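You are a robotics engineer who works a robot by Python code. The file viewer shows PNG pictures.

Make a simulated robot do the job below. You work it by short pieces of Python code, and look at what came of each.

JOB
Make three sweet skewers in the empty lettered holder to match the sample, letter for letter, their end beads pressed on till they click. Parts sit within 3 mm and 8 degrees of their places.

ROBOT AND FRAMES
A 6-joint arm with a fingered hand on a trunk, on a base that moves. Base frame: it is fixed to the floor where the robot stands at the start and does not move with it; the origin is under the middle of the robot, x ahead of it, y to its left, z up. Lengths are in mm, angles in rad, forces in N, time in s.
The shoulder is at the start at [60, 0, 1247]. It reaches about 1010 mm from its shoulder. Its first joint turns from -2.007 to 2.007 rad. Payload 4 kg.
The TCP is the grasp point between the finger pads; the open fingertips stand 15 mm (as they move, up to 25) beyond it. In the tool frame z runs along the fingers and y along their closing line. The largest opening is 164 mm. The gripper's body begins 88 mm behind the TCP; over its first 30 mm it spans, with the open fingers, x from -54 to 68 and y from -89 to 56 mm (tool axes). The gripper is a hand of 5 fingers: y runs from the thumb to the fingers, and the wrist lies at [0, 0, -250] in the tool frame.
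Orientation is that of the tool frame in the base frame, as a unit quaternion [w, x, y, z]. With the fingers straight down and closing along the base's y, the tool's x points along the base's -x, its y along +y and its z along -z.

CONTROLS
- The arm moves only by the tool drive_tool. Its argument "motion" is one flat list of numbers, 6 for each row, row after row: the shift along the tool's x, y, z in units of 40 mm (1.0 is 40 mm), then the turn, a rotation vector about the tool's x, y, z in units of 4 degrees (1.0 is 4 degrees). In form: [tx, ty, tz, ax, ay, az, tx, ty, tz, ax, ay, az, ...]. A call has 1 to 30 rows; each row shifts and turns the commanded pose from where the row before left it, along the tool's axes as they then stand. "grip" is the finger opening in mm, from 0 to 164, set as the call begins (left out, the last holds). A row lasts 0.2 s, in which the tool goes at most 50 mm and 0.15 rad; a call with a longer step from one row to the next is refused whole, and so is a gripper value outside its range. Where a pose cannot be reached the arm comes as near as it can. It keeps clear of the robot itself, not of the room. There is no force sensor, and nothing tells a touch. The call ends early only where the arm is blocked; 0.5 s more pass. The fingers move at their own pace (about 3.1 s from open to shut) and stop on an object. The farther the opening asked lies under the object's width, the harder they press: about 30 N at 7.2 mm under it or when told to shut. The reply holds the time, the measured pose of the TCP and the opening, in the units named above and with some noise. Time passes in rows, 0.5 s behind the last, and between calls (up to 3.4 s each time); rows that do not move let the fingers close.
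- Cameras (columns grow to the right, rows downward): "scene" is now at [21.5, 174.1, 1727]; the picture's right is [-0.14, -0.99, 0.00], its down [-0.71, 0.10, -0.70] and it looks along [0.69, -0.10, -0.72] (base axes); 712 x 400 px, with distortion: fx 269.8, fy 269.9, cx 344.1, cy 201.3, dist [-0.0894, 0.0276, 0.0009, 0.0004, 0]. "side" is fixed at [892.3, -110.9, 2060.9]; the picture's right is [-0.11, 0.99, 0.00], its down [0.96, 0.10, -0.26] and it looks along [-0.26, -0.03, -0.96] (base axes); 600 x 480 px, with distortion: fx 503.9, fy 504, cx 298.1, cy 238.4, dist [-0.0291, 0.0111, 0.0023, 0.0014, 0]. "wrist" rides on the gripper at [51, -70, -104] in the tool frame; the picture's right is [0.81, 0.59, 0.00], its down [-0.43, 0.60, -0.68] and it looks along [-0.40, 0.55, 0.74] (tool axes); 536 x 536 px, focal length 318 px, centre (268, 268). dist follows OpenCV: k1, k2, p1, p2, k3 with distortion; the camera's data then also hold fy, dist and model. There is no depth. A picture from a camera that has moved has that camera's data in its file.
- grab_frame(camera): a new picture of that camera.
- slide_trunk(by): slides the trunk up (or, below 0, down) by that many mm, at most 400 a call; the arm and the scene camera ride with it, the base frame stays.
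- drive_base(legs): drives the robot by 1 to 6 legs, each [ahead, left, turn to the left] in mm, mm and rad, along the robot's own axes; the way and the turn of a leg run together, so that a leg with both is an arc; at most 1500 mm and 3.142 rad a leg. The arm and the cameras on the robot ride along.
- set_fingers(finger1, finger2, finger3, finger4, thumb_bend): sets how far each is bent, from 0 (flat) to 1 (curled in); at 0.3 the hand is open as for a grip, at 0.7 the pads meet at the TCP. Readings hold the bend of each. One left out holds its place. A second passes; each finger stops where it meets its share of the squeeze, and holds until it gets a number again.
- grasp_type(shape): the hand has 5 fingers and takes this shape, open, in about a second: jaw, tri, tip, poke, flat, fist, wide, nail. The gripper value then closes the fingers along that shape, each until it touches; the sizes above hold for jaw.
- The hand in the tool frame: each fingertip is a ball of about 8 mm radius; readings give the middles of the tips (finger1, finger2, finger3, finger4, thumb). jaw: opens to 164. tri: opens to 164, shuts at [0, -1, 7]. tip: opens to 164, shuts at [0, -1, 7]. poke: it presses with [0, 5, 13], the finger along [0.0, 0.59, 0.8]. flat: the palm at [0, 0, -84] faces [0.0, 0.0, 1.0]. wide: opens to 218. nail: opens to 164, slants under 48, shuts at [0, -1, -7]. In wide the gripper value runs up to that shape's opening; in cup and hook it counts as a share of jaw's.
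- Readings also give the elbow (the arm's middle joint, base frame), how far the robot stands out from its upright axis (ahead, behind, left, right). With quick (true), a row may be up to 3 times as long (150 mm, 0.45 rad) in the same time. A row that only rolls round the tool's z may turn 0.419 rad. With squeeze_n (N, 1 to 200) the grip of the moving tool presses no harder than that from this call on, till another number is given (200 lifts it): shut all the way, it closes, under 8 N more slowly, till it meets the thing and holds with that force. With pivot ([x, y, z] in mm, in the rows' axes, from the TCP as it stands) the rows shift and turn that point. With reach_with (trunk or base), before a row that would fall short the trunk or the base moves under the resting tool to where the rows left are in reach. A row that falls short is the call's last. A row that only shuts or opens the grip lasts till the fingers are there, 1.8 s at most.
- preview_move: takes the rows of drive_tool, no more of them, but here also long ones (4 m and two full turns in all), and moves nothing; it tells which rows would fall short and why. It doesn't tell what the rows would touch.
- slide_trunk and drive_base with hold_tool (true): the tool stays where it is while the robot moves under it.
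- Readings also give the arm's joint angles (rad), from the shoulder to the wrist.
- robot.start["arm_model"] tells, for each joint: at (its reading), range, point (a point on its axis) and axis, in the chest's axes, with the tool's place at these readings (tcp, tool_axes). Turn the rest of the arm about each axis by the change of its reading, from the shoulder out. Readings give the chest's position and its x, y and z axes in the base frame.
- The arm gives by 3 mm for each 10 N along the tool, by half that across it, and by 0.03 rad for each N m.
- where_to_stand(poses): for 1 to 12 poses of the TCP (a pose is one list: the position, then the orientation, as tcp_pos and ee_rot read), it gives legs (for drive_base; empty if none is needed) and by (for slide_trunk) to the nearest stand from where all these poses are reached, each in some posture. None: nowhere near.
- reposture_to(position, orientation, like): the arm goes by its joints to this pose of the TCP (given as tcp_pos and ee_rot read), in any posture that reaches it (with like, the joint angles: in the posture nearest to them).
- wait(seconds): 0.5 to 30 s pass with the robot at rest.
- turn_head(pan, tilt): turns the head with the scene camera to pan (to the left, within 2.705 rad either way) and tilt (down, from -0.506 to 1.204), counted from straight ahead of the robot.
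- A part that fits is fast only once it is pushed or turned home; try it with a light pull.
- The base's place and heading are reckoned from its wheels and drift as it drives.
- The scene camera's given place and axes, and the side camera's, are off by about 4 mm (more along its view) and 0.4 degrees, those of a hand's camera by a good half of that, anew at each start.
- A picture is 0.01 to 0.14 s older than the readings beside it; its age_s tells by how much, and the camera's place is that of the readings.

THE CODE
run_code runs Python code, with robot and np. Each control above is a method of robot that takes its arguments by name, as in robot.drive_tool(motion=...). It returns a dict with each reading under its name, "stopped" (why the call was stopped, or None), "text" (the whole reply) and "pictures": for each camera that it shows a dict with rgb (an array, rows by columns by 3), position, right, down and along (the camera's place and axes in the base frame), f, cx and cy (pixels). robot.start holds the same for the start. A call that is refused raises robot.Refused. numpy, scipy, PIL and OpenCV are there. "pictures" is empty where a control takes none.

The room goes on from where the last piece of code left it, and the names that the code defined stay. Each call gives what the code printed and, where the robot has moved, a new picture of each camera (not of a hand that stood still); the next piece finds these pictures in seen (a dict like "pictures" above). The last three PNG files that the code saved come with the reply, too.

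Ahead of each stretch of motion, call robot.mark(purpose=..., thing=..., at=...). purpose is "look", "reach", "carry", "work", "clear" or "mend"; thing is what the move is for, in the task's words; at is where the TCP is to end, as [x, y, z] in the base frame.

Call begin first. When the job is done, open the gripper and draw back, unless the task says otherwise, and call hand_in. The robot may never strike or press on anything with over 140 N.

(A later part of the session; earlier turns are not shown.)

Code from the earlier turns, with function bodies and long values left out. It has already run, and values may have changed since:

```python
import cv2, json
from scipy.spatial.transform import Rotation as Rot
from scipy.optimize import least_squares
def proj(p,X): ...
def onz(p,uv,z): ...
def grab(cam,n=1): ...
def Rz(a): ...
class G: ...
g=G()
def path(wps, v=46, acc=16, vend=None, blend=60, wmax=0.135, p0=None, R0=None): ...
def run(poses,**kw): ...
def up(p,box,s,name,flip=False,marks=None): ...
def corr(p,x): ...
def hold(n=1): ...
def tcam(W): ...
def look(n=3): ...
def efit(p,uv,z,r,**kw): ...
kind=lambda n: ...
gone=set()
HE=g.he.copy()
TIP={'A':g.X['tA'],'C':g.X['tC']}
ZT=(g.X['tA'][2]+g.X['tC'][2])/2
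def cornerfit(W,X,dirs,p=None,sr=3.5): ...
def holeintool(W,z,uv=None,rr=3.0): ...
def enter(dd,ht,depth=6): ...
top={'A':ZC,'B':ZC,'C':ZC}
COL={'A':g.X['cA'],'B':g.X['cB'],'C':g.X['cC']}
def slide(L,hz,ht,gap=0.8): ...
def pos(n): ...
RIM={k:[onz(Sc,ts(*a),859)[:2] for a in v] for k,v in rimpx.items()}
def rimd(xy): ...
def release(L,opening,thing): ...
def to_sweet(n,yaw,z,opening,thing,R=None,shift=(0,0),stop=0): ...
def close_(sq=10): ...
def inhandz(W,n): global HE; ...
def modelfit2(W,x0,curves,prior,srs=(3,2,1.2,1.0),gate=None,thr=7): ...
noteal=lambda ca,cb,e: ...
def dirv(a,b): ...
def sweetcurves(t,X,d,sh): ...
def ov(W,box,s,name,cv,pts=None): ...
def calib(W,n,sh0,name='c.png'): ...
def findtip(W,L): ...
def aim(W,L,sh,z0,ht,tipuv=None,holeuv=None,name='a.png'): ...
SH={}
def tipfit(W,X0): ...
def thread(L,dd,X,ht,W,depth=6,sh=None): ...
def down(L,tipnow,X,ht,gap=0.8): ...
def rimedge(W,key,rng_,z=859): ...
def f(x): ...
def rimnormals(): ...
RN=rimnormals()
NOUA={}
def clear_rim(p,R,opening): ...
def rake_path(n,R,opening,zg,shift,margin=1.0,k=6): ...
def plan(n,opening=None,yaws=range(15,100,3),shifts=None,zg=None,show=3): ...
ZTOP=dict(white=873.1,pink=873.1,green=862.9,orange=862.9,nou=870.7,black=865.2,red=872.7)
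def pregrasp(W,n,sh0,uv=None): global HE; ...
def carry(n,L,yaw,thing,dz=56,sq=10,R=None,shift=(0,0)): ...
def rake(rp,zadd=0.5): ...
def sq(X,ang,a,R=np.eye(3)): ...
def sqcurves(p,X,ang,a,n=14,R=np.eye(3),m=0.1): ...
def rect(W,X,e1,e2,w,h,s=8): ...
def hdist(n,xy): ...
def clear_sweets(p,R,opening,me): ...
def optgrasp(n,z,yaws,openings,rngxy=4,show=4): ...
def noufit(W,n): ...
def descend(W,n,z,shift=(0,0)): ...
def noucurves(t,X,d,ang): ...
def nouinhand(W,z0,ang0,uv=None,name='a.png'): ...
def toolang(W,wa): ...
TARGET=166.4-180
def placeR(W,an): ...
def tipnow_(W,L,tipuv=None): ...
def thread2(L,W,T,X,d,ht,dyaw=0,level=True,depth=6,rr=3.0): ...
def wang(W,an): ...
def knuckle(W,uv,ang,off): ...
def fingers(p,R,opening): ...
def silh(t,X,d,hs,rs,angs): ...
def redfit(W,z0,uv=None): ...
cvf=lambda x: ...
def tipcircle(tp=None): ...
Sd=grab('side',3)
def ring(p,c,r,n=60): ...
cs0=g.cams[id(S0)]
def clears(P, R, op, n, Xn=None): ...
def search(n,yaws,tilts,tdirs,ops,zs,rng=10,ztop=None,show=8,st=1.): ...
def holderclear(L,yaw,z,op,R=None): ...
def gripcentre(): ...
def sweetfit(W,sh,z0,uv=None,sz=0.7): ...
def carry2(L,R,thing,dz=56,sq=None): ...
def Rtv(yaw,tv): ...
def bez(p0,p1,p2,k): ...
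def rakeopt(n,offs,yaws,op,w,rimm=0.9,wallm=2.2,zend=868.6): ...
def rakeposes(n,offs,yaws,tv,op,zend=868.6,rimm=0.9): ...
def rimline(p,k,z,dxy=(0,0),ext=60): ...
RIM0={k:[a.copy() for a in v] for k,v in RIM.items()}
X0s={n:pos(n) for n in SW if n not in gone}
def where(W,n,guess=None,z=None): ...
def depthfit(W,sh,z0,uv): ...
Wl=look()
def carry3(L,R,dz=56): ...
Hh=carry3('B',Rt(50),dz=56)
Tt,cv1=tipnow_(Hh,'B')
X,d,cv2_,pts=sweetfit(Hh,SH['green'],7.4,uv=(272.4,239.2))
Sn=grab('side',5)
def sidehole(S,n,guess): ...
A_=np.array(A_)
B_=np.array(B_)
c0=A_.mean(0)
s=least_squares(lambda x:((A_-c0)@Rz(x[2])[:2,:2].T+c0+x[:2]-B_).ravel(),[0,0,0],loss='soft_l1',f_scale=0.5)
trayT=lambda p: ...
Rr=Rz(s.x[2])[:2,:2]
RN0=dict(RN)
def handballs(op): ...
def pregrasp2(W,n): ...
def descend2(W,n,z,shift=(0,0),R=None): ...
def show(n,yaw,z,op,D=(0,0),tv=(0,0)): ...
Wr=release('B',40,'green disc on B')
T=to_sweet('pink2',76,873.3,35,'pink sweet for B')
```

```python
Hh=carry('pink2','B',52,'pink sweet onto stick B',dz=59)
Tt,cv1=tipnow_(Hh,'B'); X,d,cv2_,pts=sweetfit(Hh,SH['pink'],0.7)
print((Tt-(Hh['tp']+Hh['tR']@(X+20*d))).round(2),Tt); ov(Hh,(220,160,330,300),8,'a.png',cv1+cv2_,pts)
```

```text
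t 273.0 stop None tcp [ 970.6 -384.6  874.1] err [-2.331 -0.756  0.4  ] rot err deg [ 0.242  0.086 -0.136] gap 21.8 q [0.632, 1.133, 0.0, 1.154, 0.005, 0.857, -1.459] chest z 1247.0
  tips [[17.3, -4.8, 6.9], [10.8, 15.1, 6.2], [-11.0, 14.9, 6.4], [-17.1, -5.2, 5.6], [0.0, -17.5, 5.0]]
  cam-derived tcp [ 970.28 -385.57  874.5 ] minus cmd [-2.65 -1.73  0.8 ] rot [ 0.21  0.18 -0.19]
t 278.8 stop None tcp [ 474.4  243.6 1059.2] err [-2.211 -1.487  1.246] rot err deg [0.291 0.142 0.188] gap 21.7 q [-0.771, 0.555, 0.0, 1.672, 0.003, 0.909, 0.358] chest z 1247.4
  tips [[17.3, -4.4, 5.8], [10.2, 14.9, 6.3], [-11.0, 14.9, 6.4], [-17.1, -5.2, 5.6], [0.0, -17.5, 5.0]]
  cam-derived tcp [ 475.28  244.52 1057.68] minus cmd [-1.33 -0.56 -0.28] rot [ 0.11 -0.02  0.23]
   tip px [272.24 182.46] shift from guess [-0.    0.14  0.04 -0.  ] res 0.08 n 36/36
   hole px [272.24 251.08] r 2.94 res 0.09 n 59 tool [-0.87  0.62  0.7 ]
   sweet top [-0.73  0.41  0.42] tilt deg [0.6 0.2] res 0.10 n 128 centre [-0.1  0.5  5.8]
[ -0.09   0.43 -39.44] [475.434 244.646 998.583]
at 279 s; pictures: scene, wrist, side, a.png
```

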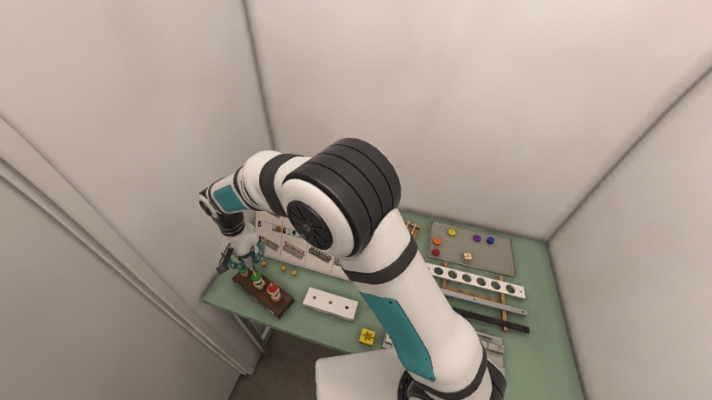

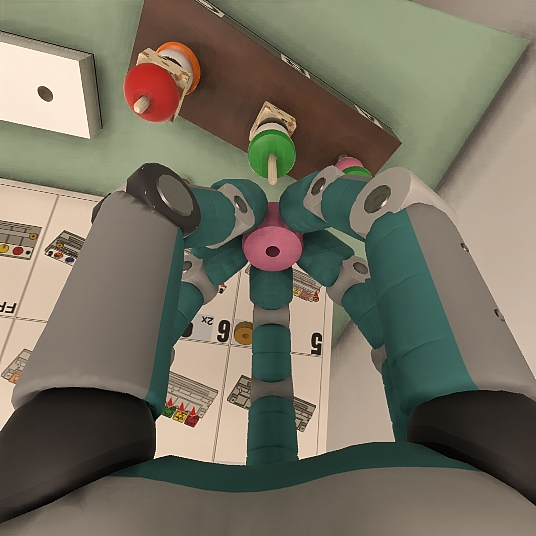

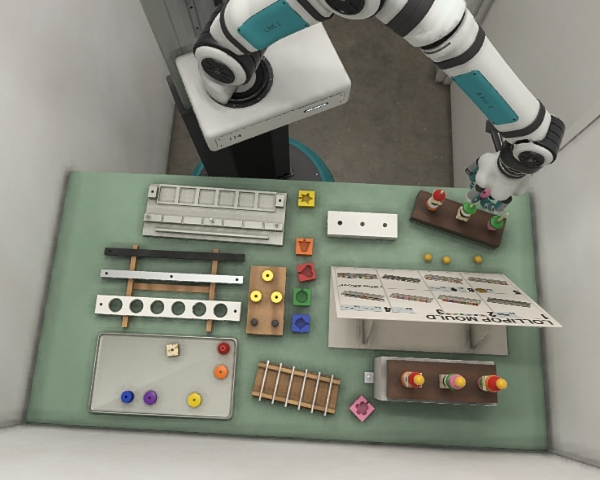

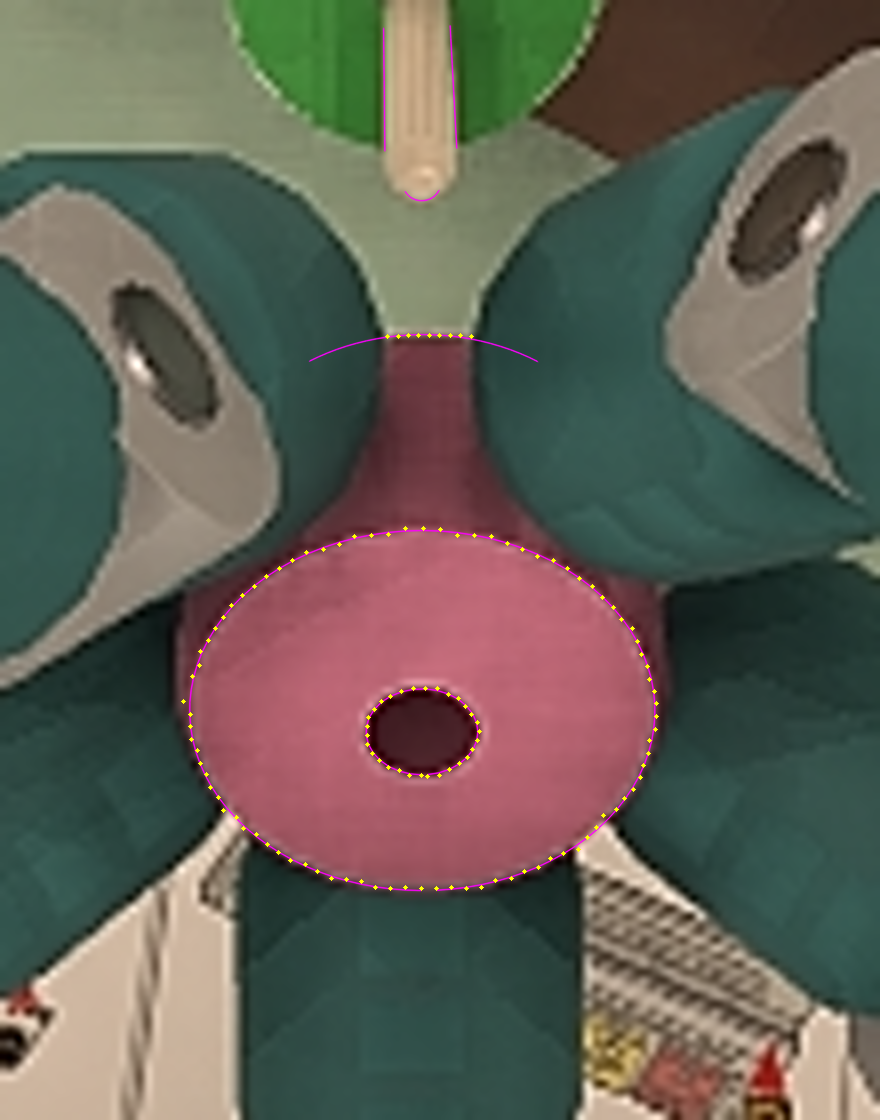

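```python
Wd=thread2('B',Hh,Tt,X,d,20,level=False,rr=2.92); print(top)
print(rimd(pos('nou1')[:2]),pos('nou1'),NOUA)
res=search('nou1',range(57,76,3),[0],[0],[38,40,42,44],[873,874,875,876,877],rng=4,st=1,show=8)
for y in (34,37,40,43,46): print(y,holderclear('A',y,956,42))
```

```text
mouth -> tip [ -0.09   0.43 -39.44]
t 280.5 stop None tcp [ 476.5  245.  1013.1] err [-0.018 -0.517  0.587] rot err deg [0.183 0.179 0.188] gap 21.9 q [-0.77, 0.632, 0.0, 1.679, 0.003, 0.827, 0.356] chest z 1247.4
  tips [[18.1, -5.9, 6.1], [10.9, 14.3, 6.2], [-10.5, 13.9, 5.9], [-17.1, -5.2, 5.6], [0.0, -17.5, 5.0]]
  cam-derived tcp [ 475.64  245.53 1013.22] minus cmd [-0.88  0.01  0.71] rot [0.08 0.08 0.13]
   hole px [272.52 250.55] r 2.93 res 0.10 n 59 tool [-0.47  0.26  0.42]
   short by 0.6, sweet shifted 0.3
t 281.6 stop None tcp [475.9 245.  987.7] err [-0.642 -0.725  0.784] rot err deg [0.183 0.179 0.188] gap 21.9 q [-0.77, 0.675, 0.0, 1.681, 0.003, 0.782, 0.356] chest z 1247.4
  tips [[18.1, -5.9, 6.1], [10.9, 14.3, 6.2], [-10.5, 13.9, 5.9], [-17.1, -5.2, 5.6], [0.0, -17.5, 5.0]]
  cam-derived tcp [476.14 244.26 987.55] minus cmd [-0.41 -1.47  0.64] rot [0.13 0.   0.23]
   seated; short by 0.7
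{'A': 934.9, 'B': 984.9, 'C': 984.9}
[ 35.582 142.61  180.941 144.86 ] [ 864.924 -400.597  870.568] {'nou1': 12.9, 'nou2': np.float64(-68.81845475739969), 'nou3': np.float64(-49.54466558549456)}
(2.04, 69, 0, 0, 38, 876, [1.0, -1.0], {'me': 2.7, 'nb': 20.0, 'rim': 2.0, 'wall': 112.7, 'floor': 6.2, 'zb': [867.8, 867.8, 867.8, 867.8, 867.8]})
(2.04, 72, 0, 0, 38, 875, [2.0, 0.0], {'me': 2.6, 'nb': 20.0, 'rim': 2.0, 'wall': 113.2, 'floor': 5.2, 'zb': [866.8, 866.8, 866.8, 866.8, 866.8]})
(2.04, 75, 0, 0, 38, 875, [2.0, 0.0], {'me': 2.6, 'nb': 20.0, 'rim': 2.0, 'wall': 114.6, 'floor': 5.2, 'zb': [866.8, 866.8, 866.8, 866.8, 866.8]})
(2.03, 57, 0, 0, 40, 877, [0.0, -1.0], {'me': 2.7, 'nb': 20.0, 'rim': 2.3, 'wall': 107.8, 'floor': 7.2, 'zb': [868.8, 868.8, 868.8, 868.8, 868.8]})
(2.03, 60, 0, 0, 40, 877, [0.0, -1.0], {'me': 2.8, 'nb': 20.0, 'rim': 2.1, 'wall': 108.9, 'floor': 7.2, 'zb': [868.8, 868.8, 868.8, 868.8, 868.8]})
(2.03, 60, 0, 0, 42, 877, [1.0, 0.0], {'me': 2.5, 'nb': 20.0, 'rim': 2.1, 'wall': 106.9, 'floor': 7.2, 'zb': [868.8, 868.8, 868.8, 868.8, 868.8]})
(2.03, 63, 0, 0, 42, 877, [1.0, 0.0], {'me': 2.8, 'nb': 20.0, 'rim': 1.9, 'wall': 108.1, 'floor': 7.2, 'zb': [868.8, 868.8, 868.8, 868.8, 868.8]})
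(2.03, 69, 0, 0, 38, 875, [2.0, -1.0], {'me': 3.0, 'nb': 20.0, 'rim': 2.1, 'wall': 111.7, 'floor': 5.2, 'zb': [866.8, 866.8, 866.8, 866.8, 866.8]})
34 {'B': 10.1, 'C': 74.6}
37 {'B': 12.8, 'C': 76.9}
40 {'B': 15.6, 'C': 79.3}
43 {'B': 13.7, 'C': 77.5}
46 {'B': 10.9, 'C': 75.1}
at 282 s; pictures: scene, wrist, side, b.png
```

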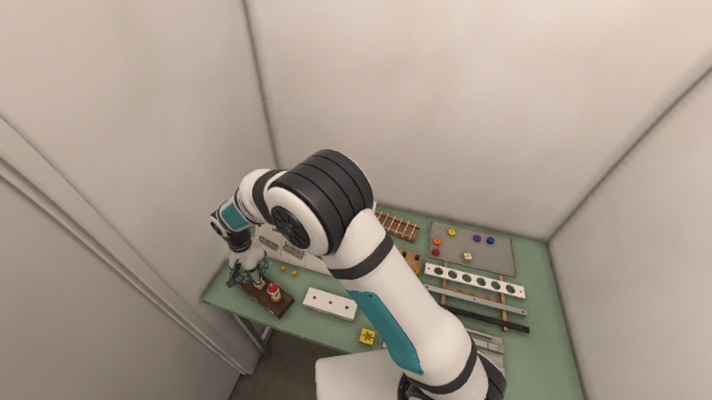

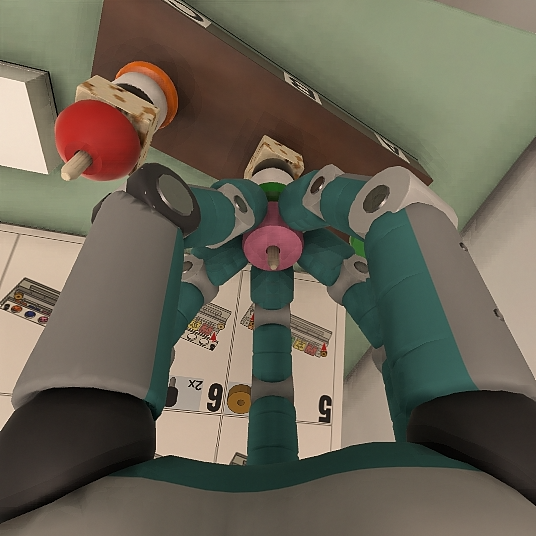

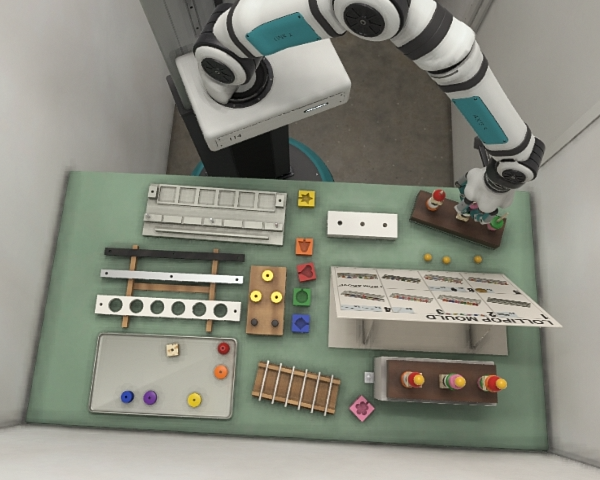

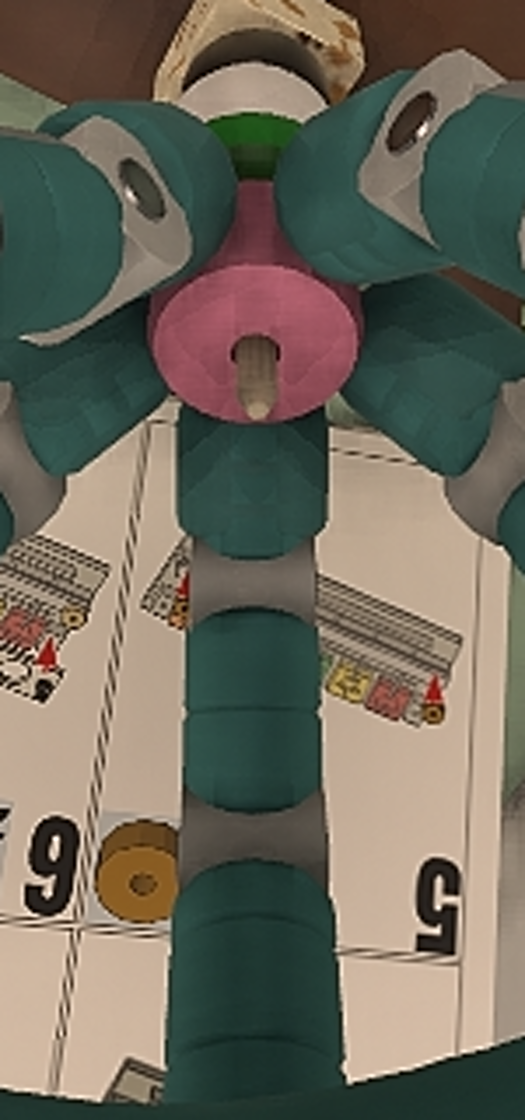

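```python
res=search('nou1',[66,67,69],[0],[0],[38,40,42],[873,873.5,874],rng=4,st=0.5,show=6)
print(holderclear('A',40,956,44), TIP['A'])
```

```text
(2.04, 67, 0, 0, 38, 874, [2.5, -1.0], {'me': 2.6, 'nb': 20.0, 'rim': 2.0, 'wall': 110.2, 'floor': 4.2, 'zb': [865.8, 865.8, 865.8, 865.8, 865.8]})
(2.03, 66, 0, 0, 38, 874, [2.5, -1.5], {'me': 2.6, 'nb': 20.0, 'rim': 2.0, 'wall': 109.8, 'floor': 4.2, 'zb': [865.8, 865.8, 865.8, 865.8, 865.8]})
(2.03, 69, 0, 0, 38, 873.5, [3.0, -1.5], {'me': 2.6, 'nb': 20.0, 'rim': 2.0, 'wall': 110.7, 'floor': 3.7, 'zb': [865.3, 865.3, 865.3, 865.3, 865.3]})
(2.03, 69, 0, 0, 38, 874, [2.5, -0.5], {'me': 2.7, 'nb': 20.0, 'rim': 1.9, 'wall': 111.2, 'floor': 4.2, 'zb': [865.8, 865.8, 865.8, 865.8, 865.8]})
(2.01, 66, 0, 0, 40, 874, [3.5, -1.0], {'me': 2.5, 'nb': 20.0, 'rim': 2.0, 'wall': 107.9, 'floor': 4.2, 'zb': [865.8, 865.8, 865.8, 865.8, 865.8]})
(2.01, 67, 0, 0, 38, 873.5, [3.0, -2.5], {'me': 2.5, 'nb': 20.0, 'rim': 2.0, 'wall': 109.8, 'floor': 3.7, 'zb': [865.3, 865.3, 865.3, 865.3, 865.3]})
{'B': 15.4, 'C': 78.8} [493.139 317.829 997.788]
at 282 s; pictures: none, as the robot has not moved
```

```python
OFFT=np.array([-1.8,-1.5,0.0])
Wr=release('B',36,'pink sweet on B')
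T=to_sweet('nou1',67,873.8,38,'nougat for A',shift=(2.7,-1.5),stop=15)
up(T,(170,130,380,340),4,'c.png'); up(Wr,(100,20,420,300),3,'b.png')
p=corr(T,HE); o=efit(T,proj(p,pos('nou1')),870.7,3.3,srch=4); Y=onz(p,o,870.7); print(Y,Y-pos('nou1'),T['tR'].T@(Y-T['tp']),T['tp']-g.cp); g.X['nou1']=Y
g.cams[id(T)]=p; x=noufit(T,'nou1')
```

```text
t 283.7 stop None tcp [ 477.   245.2 1034.9] err [ 0.458 -0.525  0.9  ] rot err deg [0.291 0.142 0.188] gap 35.4 q [-0.77, 0.595, 0.0, 1.674, 0.003, 0.867, 0.356] chest z 1247.3
  tips [[24.8, -7.5, 5.7], [15.5, 21.4, 6.6], [-16.0, 22.6, 7.3], [-25.2, -8.6, 6.0], [-0.5, -25.9, 7.5]]
  cam-derived tcp [ 475.16  244.75 1035.46] minus cmd [-1.38 -0.97  1.46] rot [0.24 0.03 0.29]
t 289.4 stop None tcp [ 867.2 -401.4  888.4] err [-2.224 -0.803 -0.4  ] rot err deg [ 0.112 -0.023  0.155] gap 36.6 q [0.684, 0.878, 0.0, 1.63, 0.003, 0.632, -1.361] chest z 1246.3
  tips [[26.5, -8.2, 7.7], [16.7, 22.0, 6.6], [-16.0, 22.6, 7.3], [-26.6, -8.5, 6.7], [-0.7, -26.8, 6.9]]
  cam-derived tcp [ 866.8  -401.55  888.1 ] minus cmd [-2.62 -0.96 -0.7 ] rot [ 0.1  -0.02  0.13]
   efit [276.78 220.74] r 3.45 res 0.10 n 59
[ 863.779 -401.29   870.7  ] [-1.145 -0.692  0.132] [ 3.035 -1.113 17.549] [-2.422 -0.879 -0.55 ]
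    nou1 [13.203 12.668  0.007  0.109  0.004] 0.20799946257543458 79
at 289 s; pictures: scene, wrist, side, c.png, b.png, a.png
```

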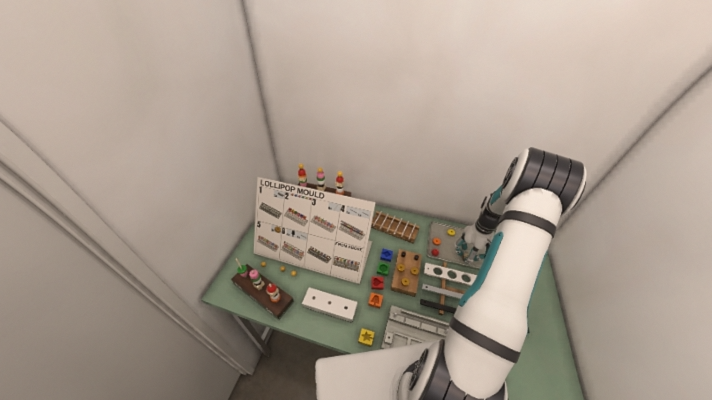

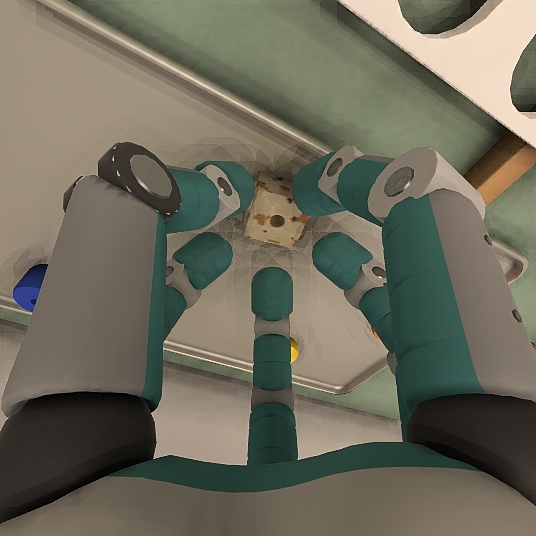

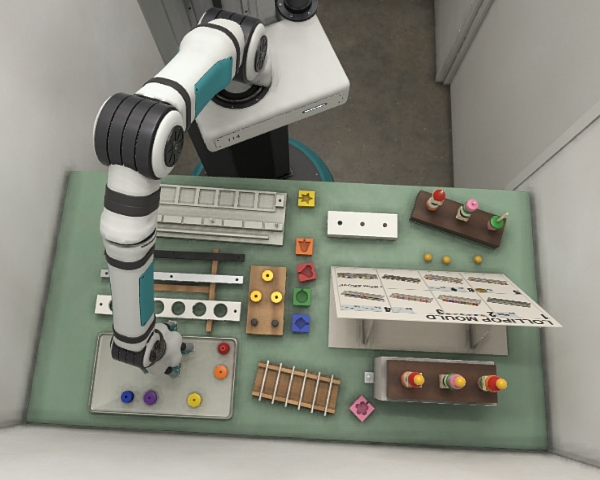

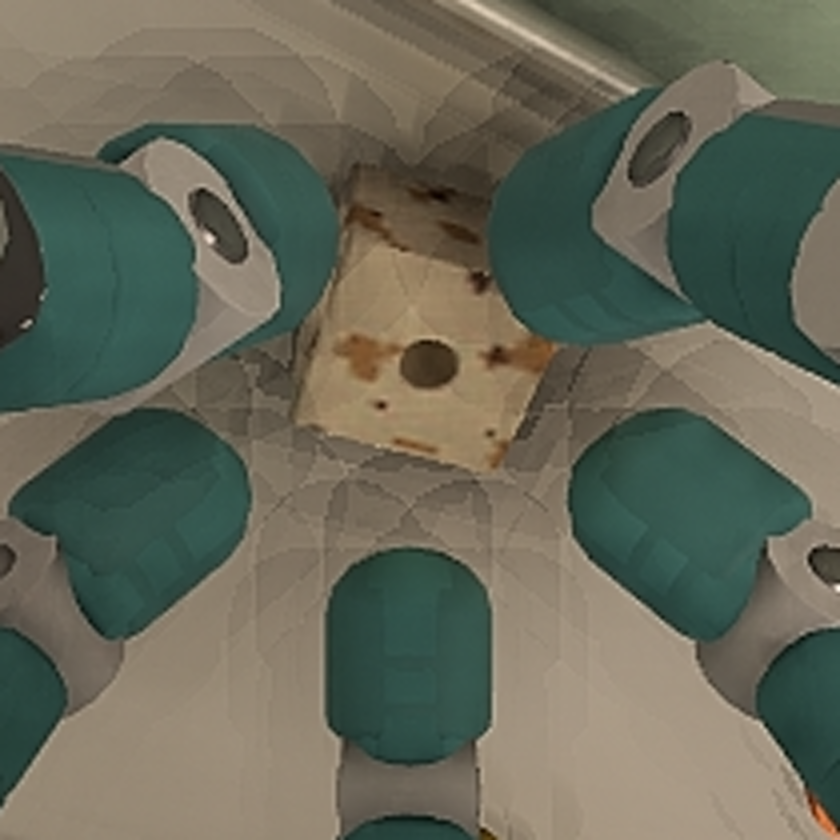

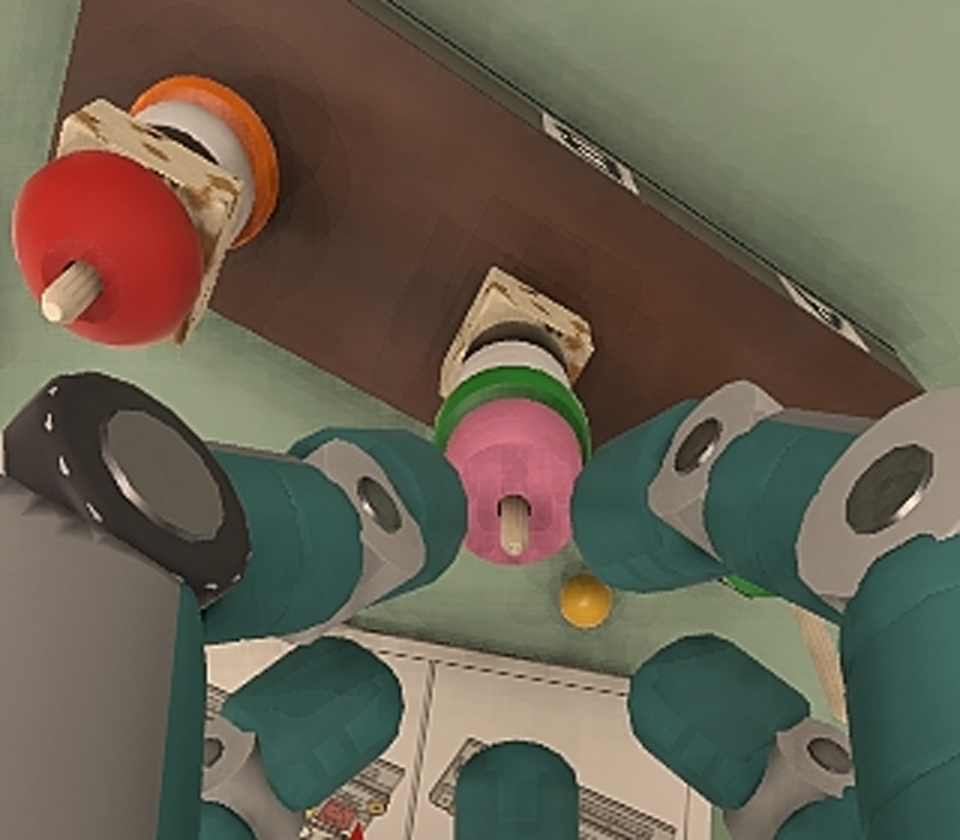

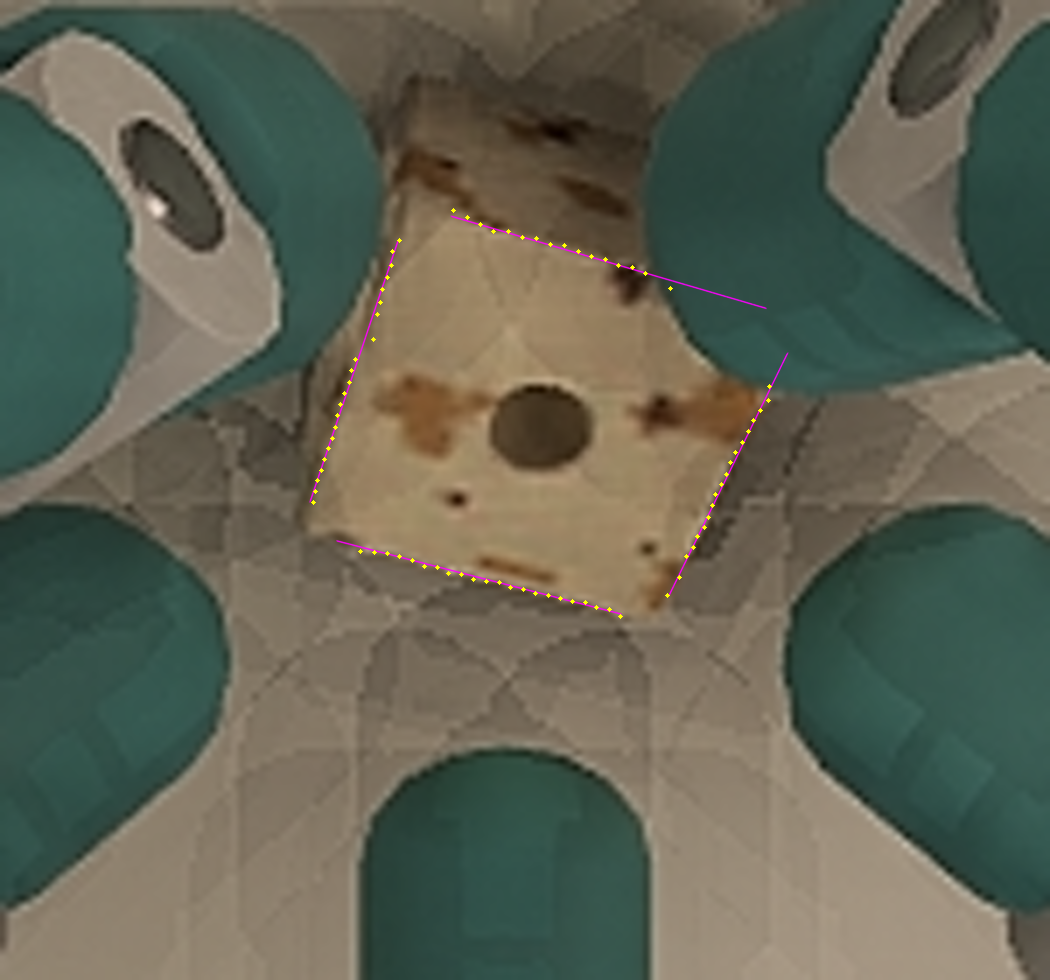

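```python
T2=descend2(T,'nou1',873.6,shift=(2.6,-1.6))
h0,_=holeintool(T2,T2['tp'][2]-870.7,proj(tcam(T2),np.array([3,0.3,3.])),3.3)
assert np.linalg.norm(h0[:2]-[3,0.4])<1.8 and T2['tp'][2]-g.cp[2]<1.5
r=run(hold(2),grip=0,squeeze_n=10); gone.add('nou1'); Wc=look()
z0=Wc['tp'][2]-870.7
X,d,an,cv,pts=nouinhand(Wc,z0,toolang(Wc,NOUA['nou1'])); ov(Wc,(210,170,340,300),8,'a.png',cv,pts)
```

```text
t 290.2 stop None tcp [ 867.1 -401.7  872.3] err [-1.701  0.31  -1.8  ] rot err deg [ 0.112 -0.023  0.155] gap 36.6 q [0.688, 0.909, 0.0, 1.618, 0.005, 0.613, -1.363] chest z 1246.3
  tips [[26.5, -8.2, 7.7], [16.7, 22.0, 6.6], [-16.0, 22.6, 7.3], [-26.6, -8.5, 6.7], [-0.7, -26.8, 6.9]]
  cam-derived tcp [ 866.25 -402.39  873.55] minus cmd [-2.55 -0.38 -0.55] rot [ 0.14 -0.11  0.28]
   hole px [278.49 242.42] r 3.31 res 0.11 n 59 tool [ 3.2  -0.62  2.22]
t 291.5 stop None tcp [ 867.1 -401.6  872.5] err [-1.701  0.41  -1.6  ] rot err deg [ 0.112 -0.023  0.155] gap 21.8 q [0.688, 0.909, 0.0, 1.62, 0.005, 0.613, -1.363] chest z 1246.3
  tips [[20.9, -6.8, 5.6], [13.2, 17.0, 7.1], [-11.2, 13.9, 7.1], [-17.3, -6.8, 6.9], [-0.2, -17.4, 7.0]]
  cam-derived tcp [ 866.22 -402.3   873.79] minus cmd [-2.58 -0.29 -0.31] rot [ 0.13 -0.15  0.28]
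   hole px [281.41 246.48] r 3.25 res 0.10 n 59 tool [2.87 2.02 2.45]
   nougat top [2.27 3.04 3.84] tilt [-1.4 -0.7] tool ang 146.5 world ang 10.8 res 0.13 n 113
at 292 s; pictures: scene, wrist, side, a.png
```

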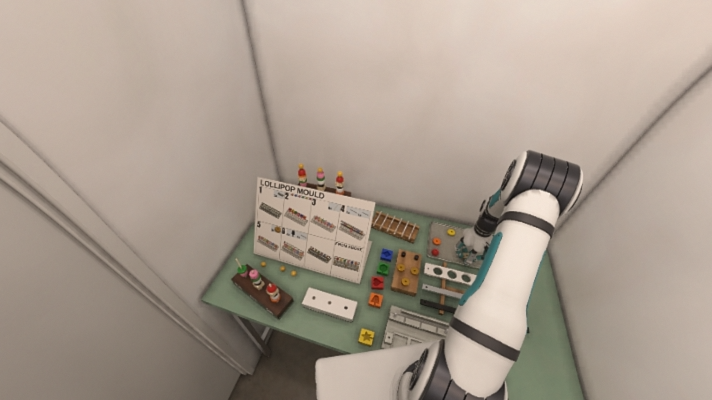

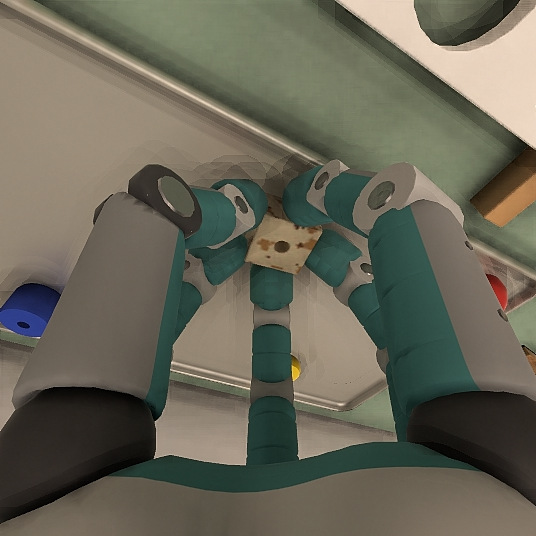

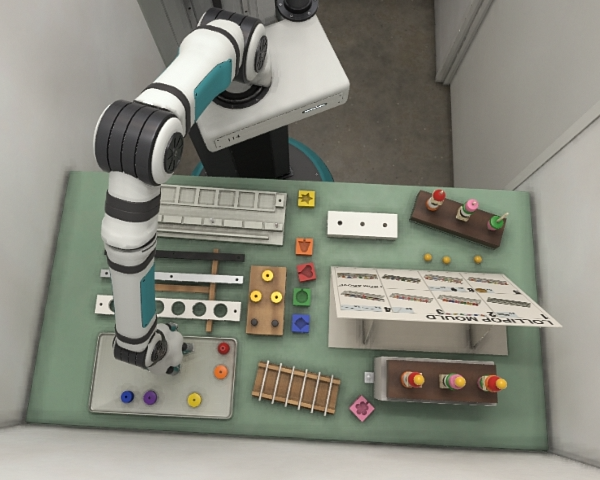

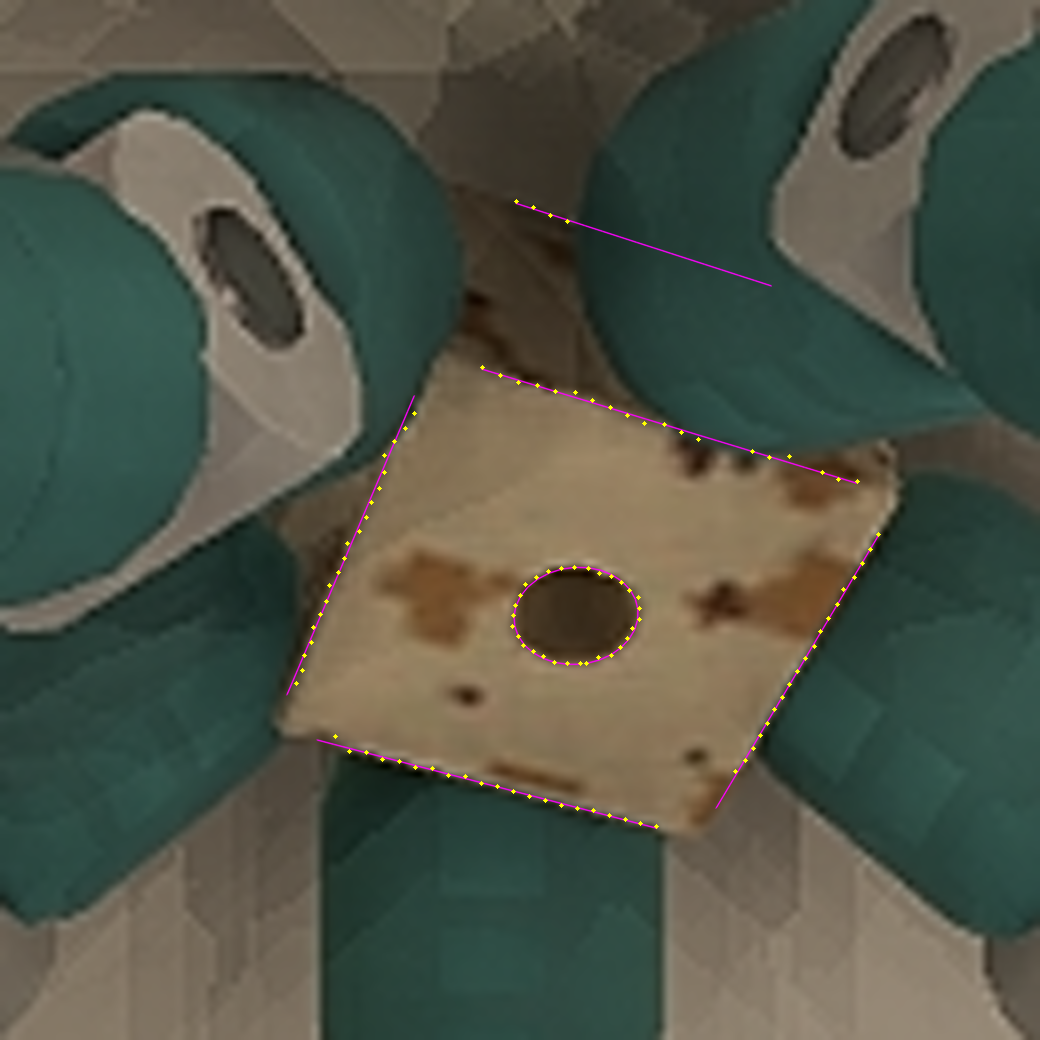

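```python
Hh=carry2('A',placeR(Wc,an),'nougat onto stick A',60)
Tt,cv1=tipnow_(Hh,'A'); X,d,an,cv,pts=nouinhand(Hh,2.5,an,uv=(281.4,246.5)); ov(Hh,(210,160,340,300),8,'a.png',cv+cv1,pts)
print(Tt,(Tt-(Hh['tp']+Hh['tR']@(X+17.8*d))).round(2))
```

```text
turn by -24.1
t 297.4 stop None tcp [ 493.6  318.2 1060.9] err [-0.539  0.371  1.946] rot err deg [ 0.164 -0.197  0.119] gap 22.6 q [-0.778, 0.744, 0.0, 1.349, -0.002, 1.042, 0.527] chest z 1245.7
  tips [[18.7, -4.6, 6.1], [13.4, 17.7, 7.0], [-11.3, 14.9, 5.7], [-17.3, -6.1, 6.8], [-0.4, -18.6, 6.3]]
  cam-derived tcp [ 493.86  316.15 1060.59] minus cmd [-0.28 -1.68  1.64] rot [ 0.14 -0.18  0.19]
   tip px [272.08 177.76] shift from guess [ 0.21  0.07 -0.   -0.  ] res 0.15 n 36/36
   hole px [282.08 248.88] r 3.20 res 0.10 n 59 tool [2.34 3.29 2.5 ]
   nougat top [1.92 3.95 3.5 ] tilt [-1.2 -0.8] tool ang 145.3 world ang -12.3 res 0.19 n 118
[492.808 317.282 999.018] [ -2.64  -3.6  -40.45]
at 297 s; pictures: scene, wrist, side, a.png
```

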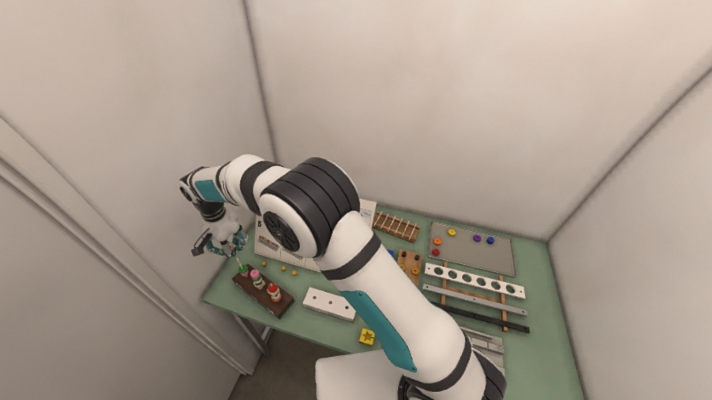

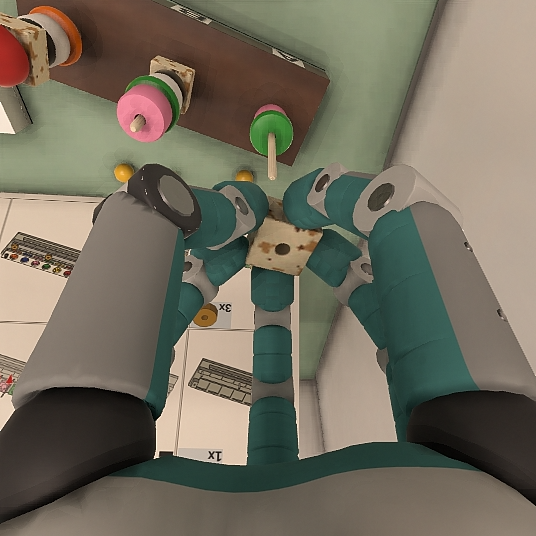

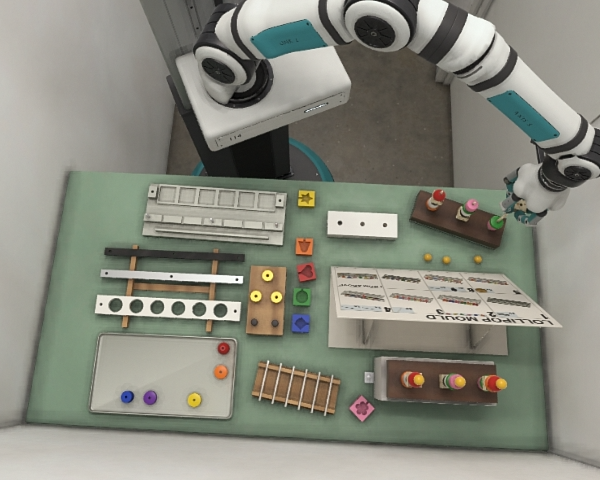

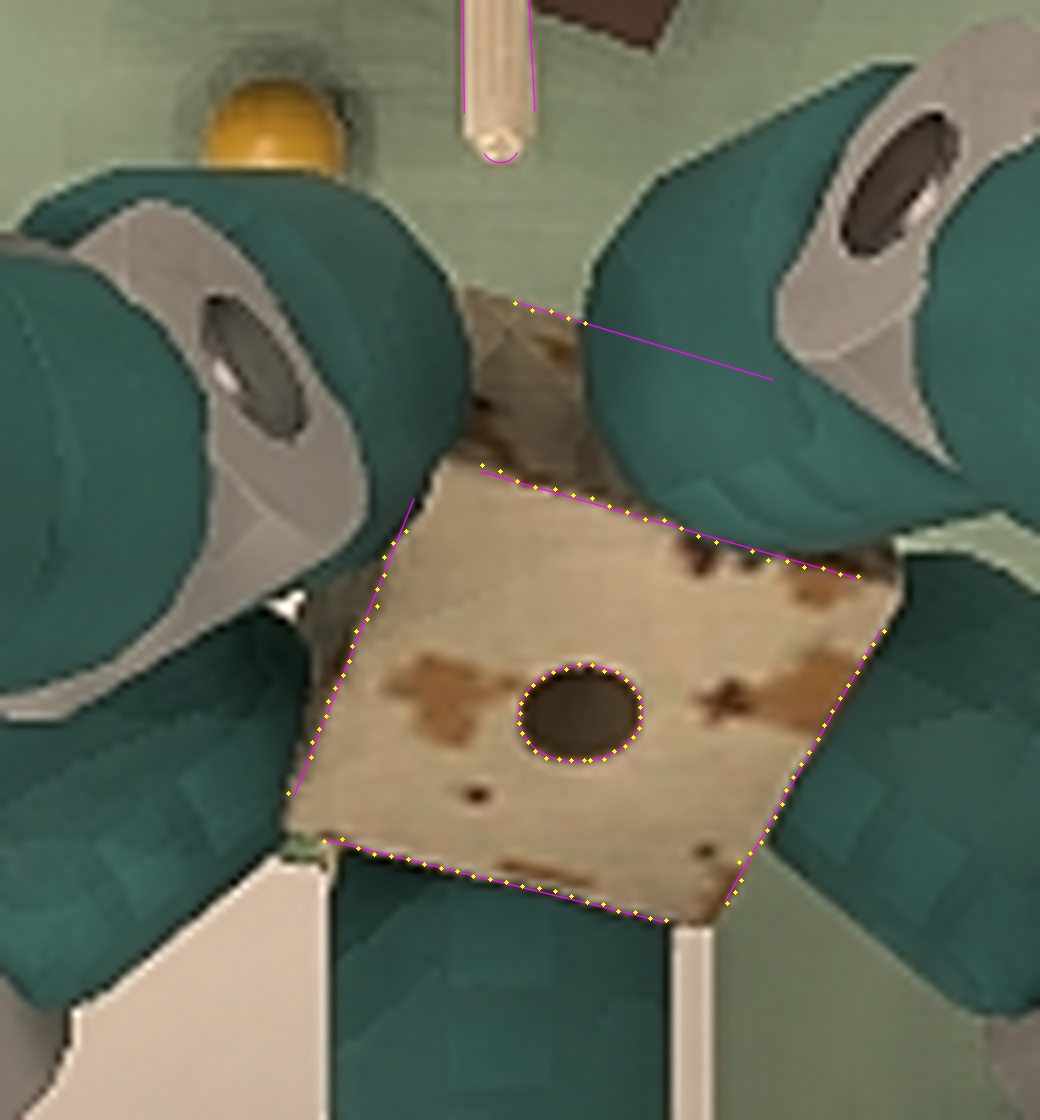

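```python
def down(L,tipnow,X,ht,gap=0.8):
    axis=COL[L][:2]+(tipnow[:2]-COL[L][:2])*0.3
    dxy=(axis-tipnow[:2])*(ZT-top[L])/93
    z=top[L]+ht+X[2]+gap-0.7*np.clip(g.p[2]-g.cp[2],-1,1.5)
    r=run(path([(np.r_[g.cp[:2]+dxy,z],None)],v=26,acc=12,vend=6))
    W=look(); print('   seated; short by %.1f'%(g.p[2]-g.cp[2])); top[L]+=ht; up(W,(200,150,350,470),3.5,'b.png'); return W
def thread2(L,W,T,X,d,ht,dyaw=0,level=True,depth=6,rr=3.0):
    e_=X+ht*d; dd=T-(W['tp']+W['tR']@e_); dw=W['tR']@d; z0_=W['tp'][2]-g.cp[2]
    Q=Rz(np.radians(dyaw))@(Rot.from_rotvec(np.cross(dw,[0,0,-1.])).as_matrix() if level else np.eye(3)); Rn=Q@g.cR
    tp=g.cp+g.cR@e_-Rn@e_+np.r_[dd[:2],0]; zz=dd[2]-depth; u0=proj(tcam(W),X); print('   mouth -> tip',dd.round(2))
    r=run(path([(tp+[0,0,max(-16,zz+20)],Rn,10),(tp+[0,0,zz],Rn)],v=22,acc=10,vend=3.5))
    W2_=look(); zs=g.p[2]-g.cp[2]-max(z0_,0); h,_=holeintool(W2_,X[2],u0,rr); sft=np.linalg.norm(h-X)
    print('   short by %.1f, sweet shifted %.1f'%(zs,sft))
    if zs>1.2 or sft>1.3: up(W2_,(220,160,330,300),8,'b.png'); print('NOT ENTERED?'); return None
    return down(L,T,np.r_[X[:2],-(Rn@X)[2]],ht)
X,_=holeintool(Hh,2.7,(282,248.9),3.25)
Wd=thread2('A',Hh,Tt,X,d,17.8,dyaw=TARGET-wang(Hh,an),level=False,rr=3.3); print(top)
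```

```text
hole px [282.08 248.88] r 3.25 res 0.11 n 59 tool [2.26 3.43 2.7 ]
   mouth -> tip [ -2.02  -3.49 -41.25]
t 299.1 stop None tcp [ 491.5  315.  1013.1] err [-0.536  0.637  1.392] rot err deg [ 0.162 -0.198 -0.089] gap 21.9 q [-0.78, 0.803, 0.0, 1.379, -0.002, 0.956, 0.557] chest z 1245.7
  tips [[18.7, -4.6, 6.1], [13.4, 17.7, 7.0], [-11.3, 14.9, 5.7], [-17.7, -5.8, 7.3], [-0.4, -18.6, 6.3]]
  cam-derived tcp [ 490.18  313.9  1012.32] minus cmd [-1.85 -0.47  0.61] rot [ 0.1  -0.2  -0.05]
   hole px [282.01 249.01] r 3.25 res 0.10 n 59 tool [2.19 3.47 2.7 ]
   short by -0.8, sweet shifted 0.1
t 300.8 stop None tcp [491.6 314.2 956. ] err [-0.477 -0.559  0.502] rot err deg [ 0.162 -0.198 -0.089] gap 21.3 q [-0.78, 0.894, 0.0, 1.374, -0.002, 0.869, 0.557] chest z 1245.7
  tips [[18.7, -4.6, 6.1], [13.4, 17.7, 7.0], [-11.3, 14.9, 5.7], [-17.9, -6.1, 7.3], [-0.4, -18.6, 6.3]]
  cam-derived tcp [491.06 315.18 956.6 ] minus cmd [-1.02  0.42  1.1 ] rot [ 0.1  -0.19 -0.07]
   seated; short by 0.8
{'A': 952.6999999999999, 'B': 984.9, 'C': 984.9}
at 301 s; pictures: scene, wrist, side, b.png
```

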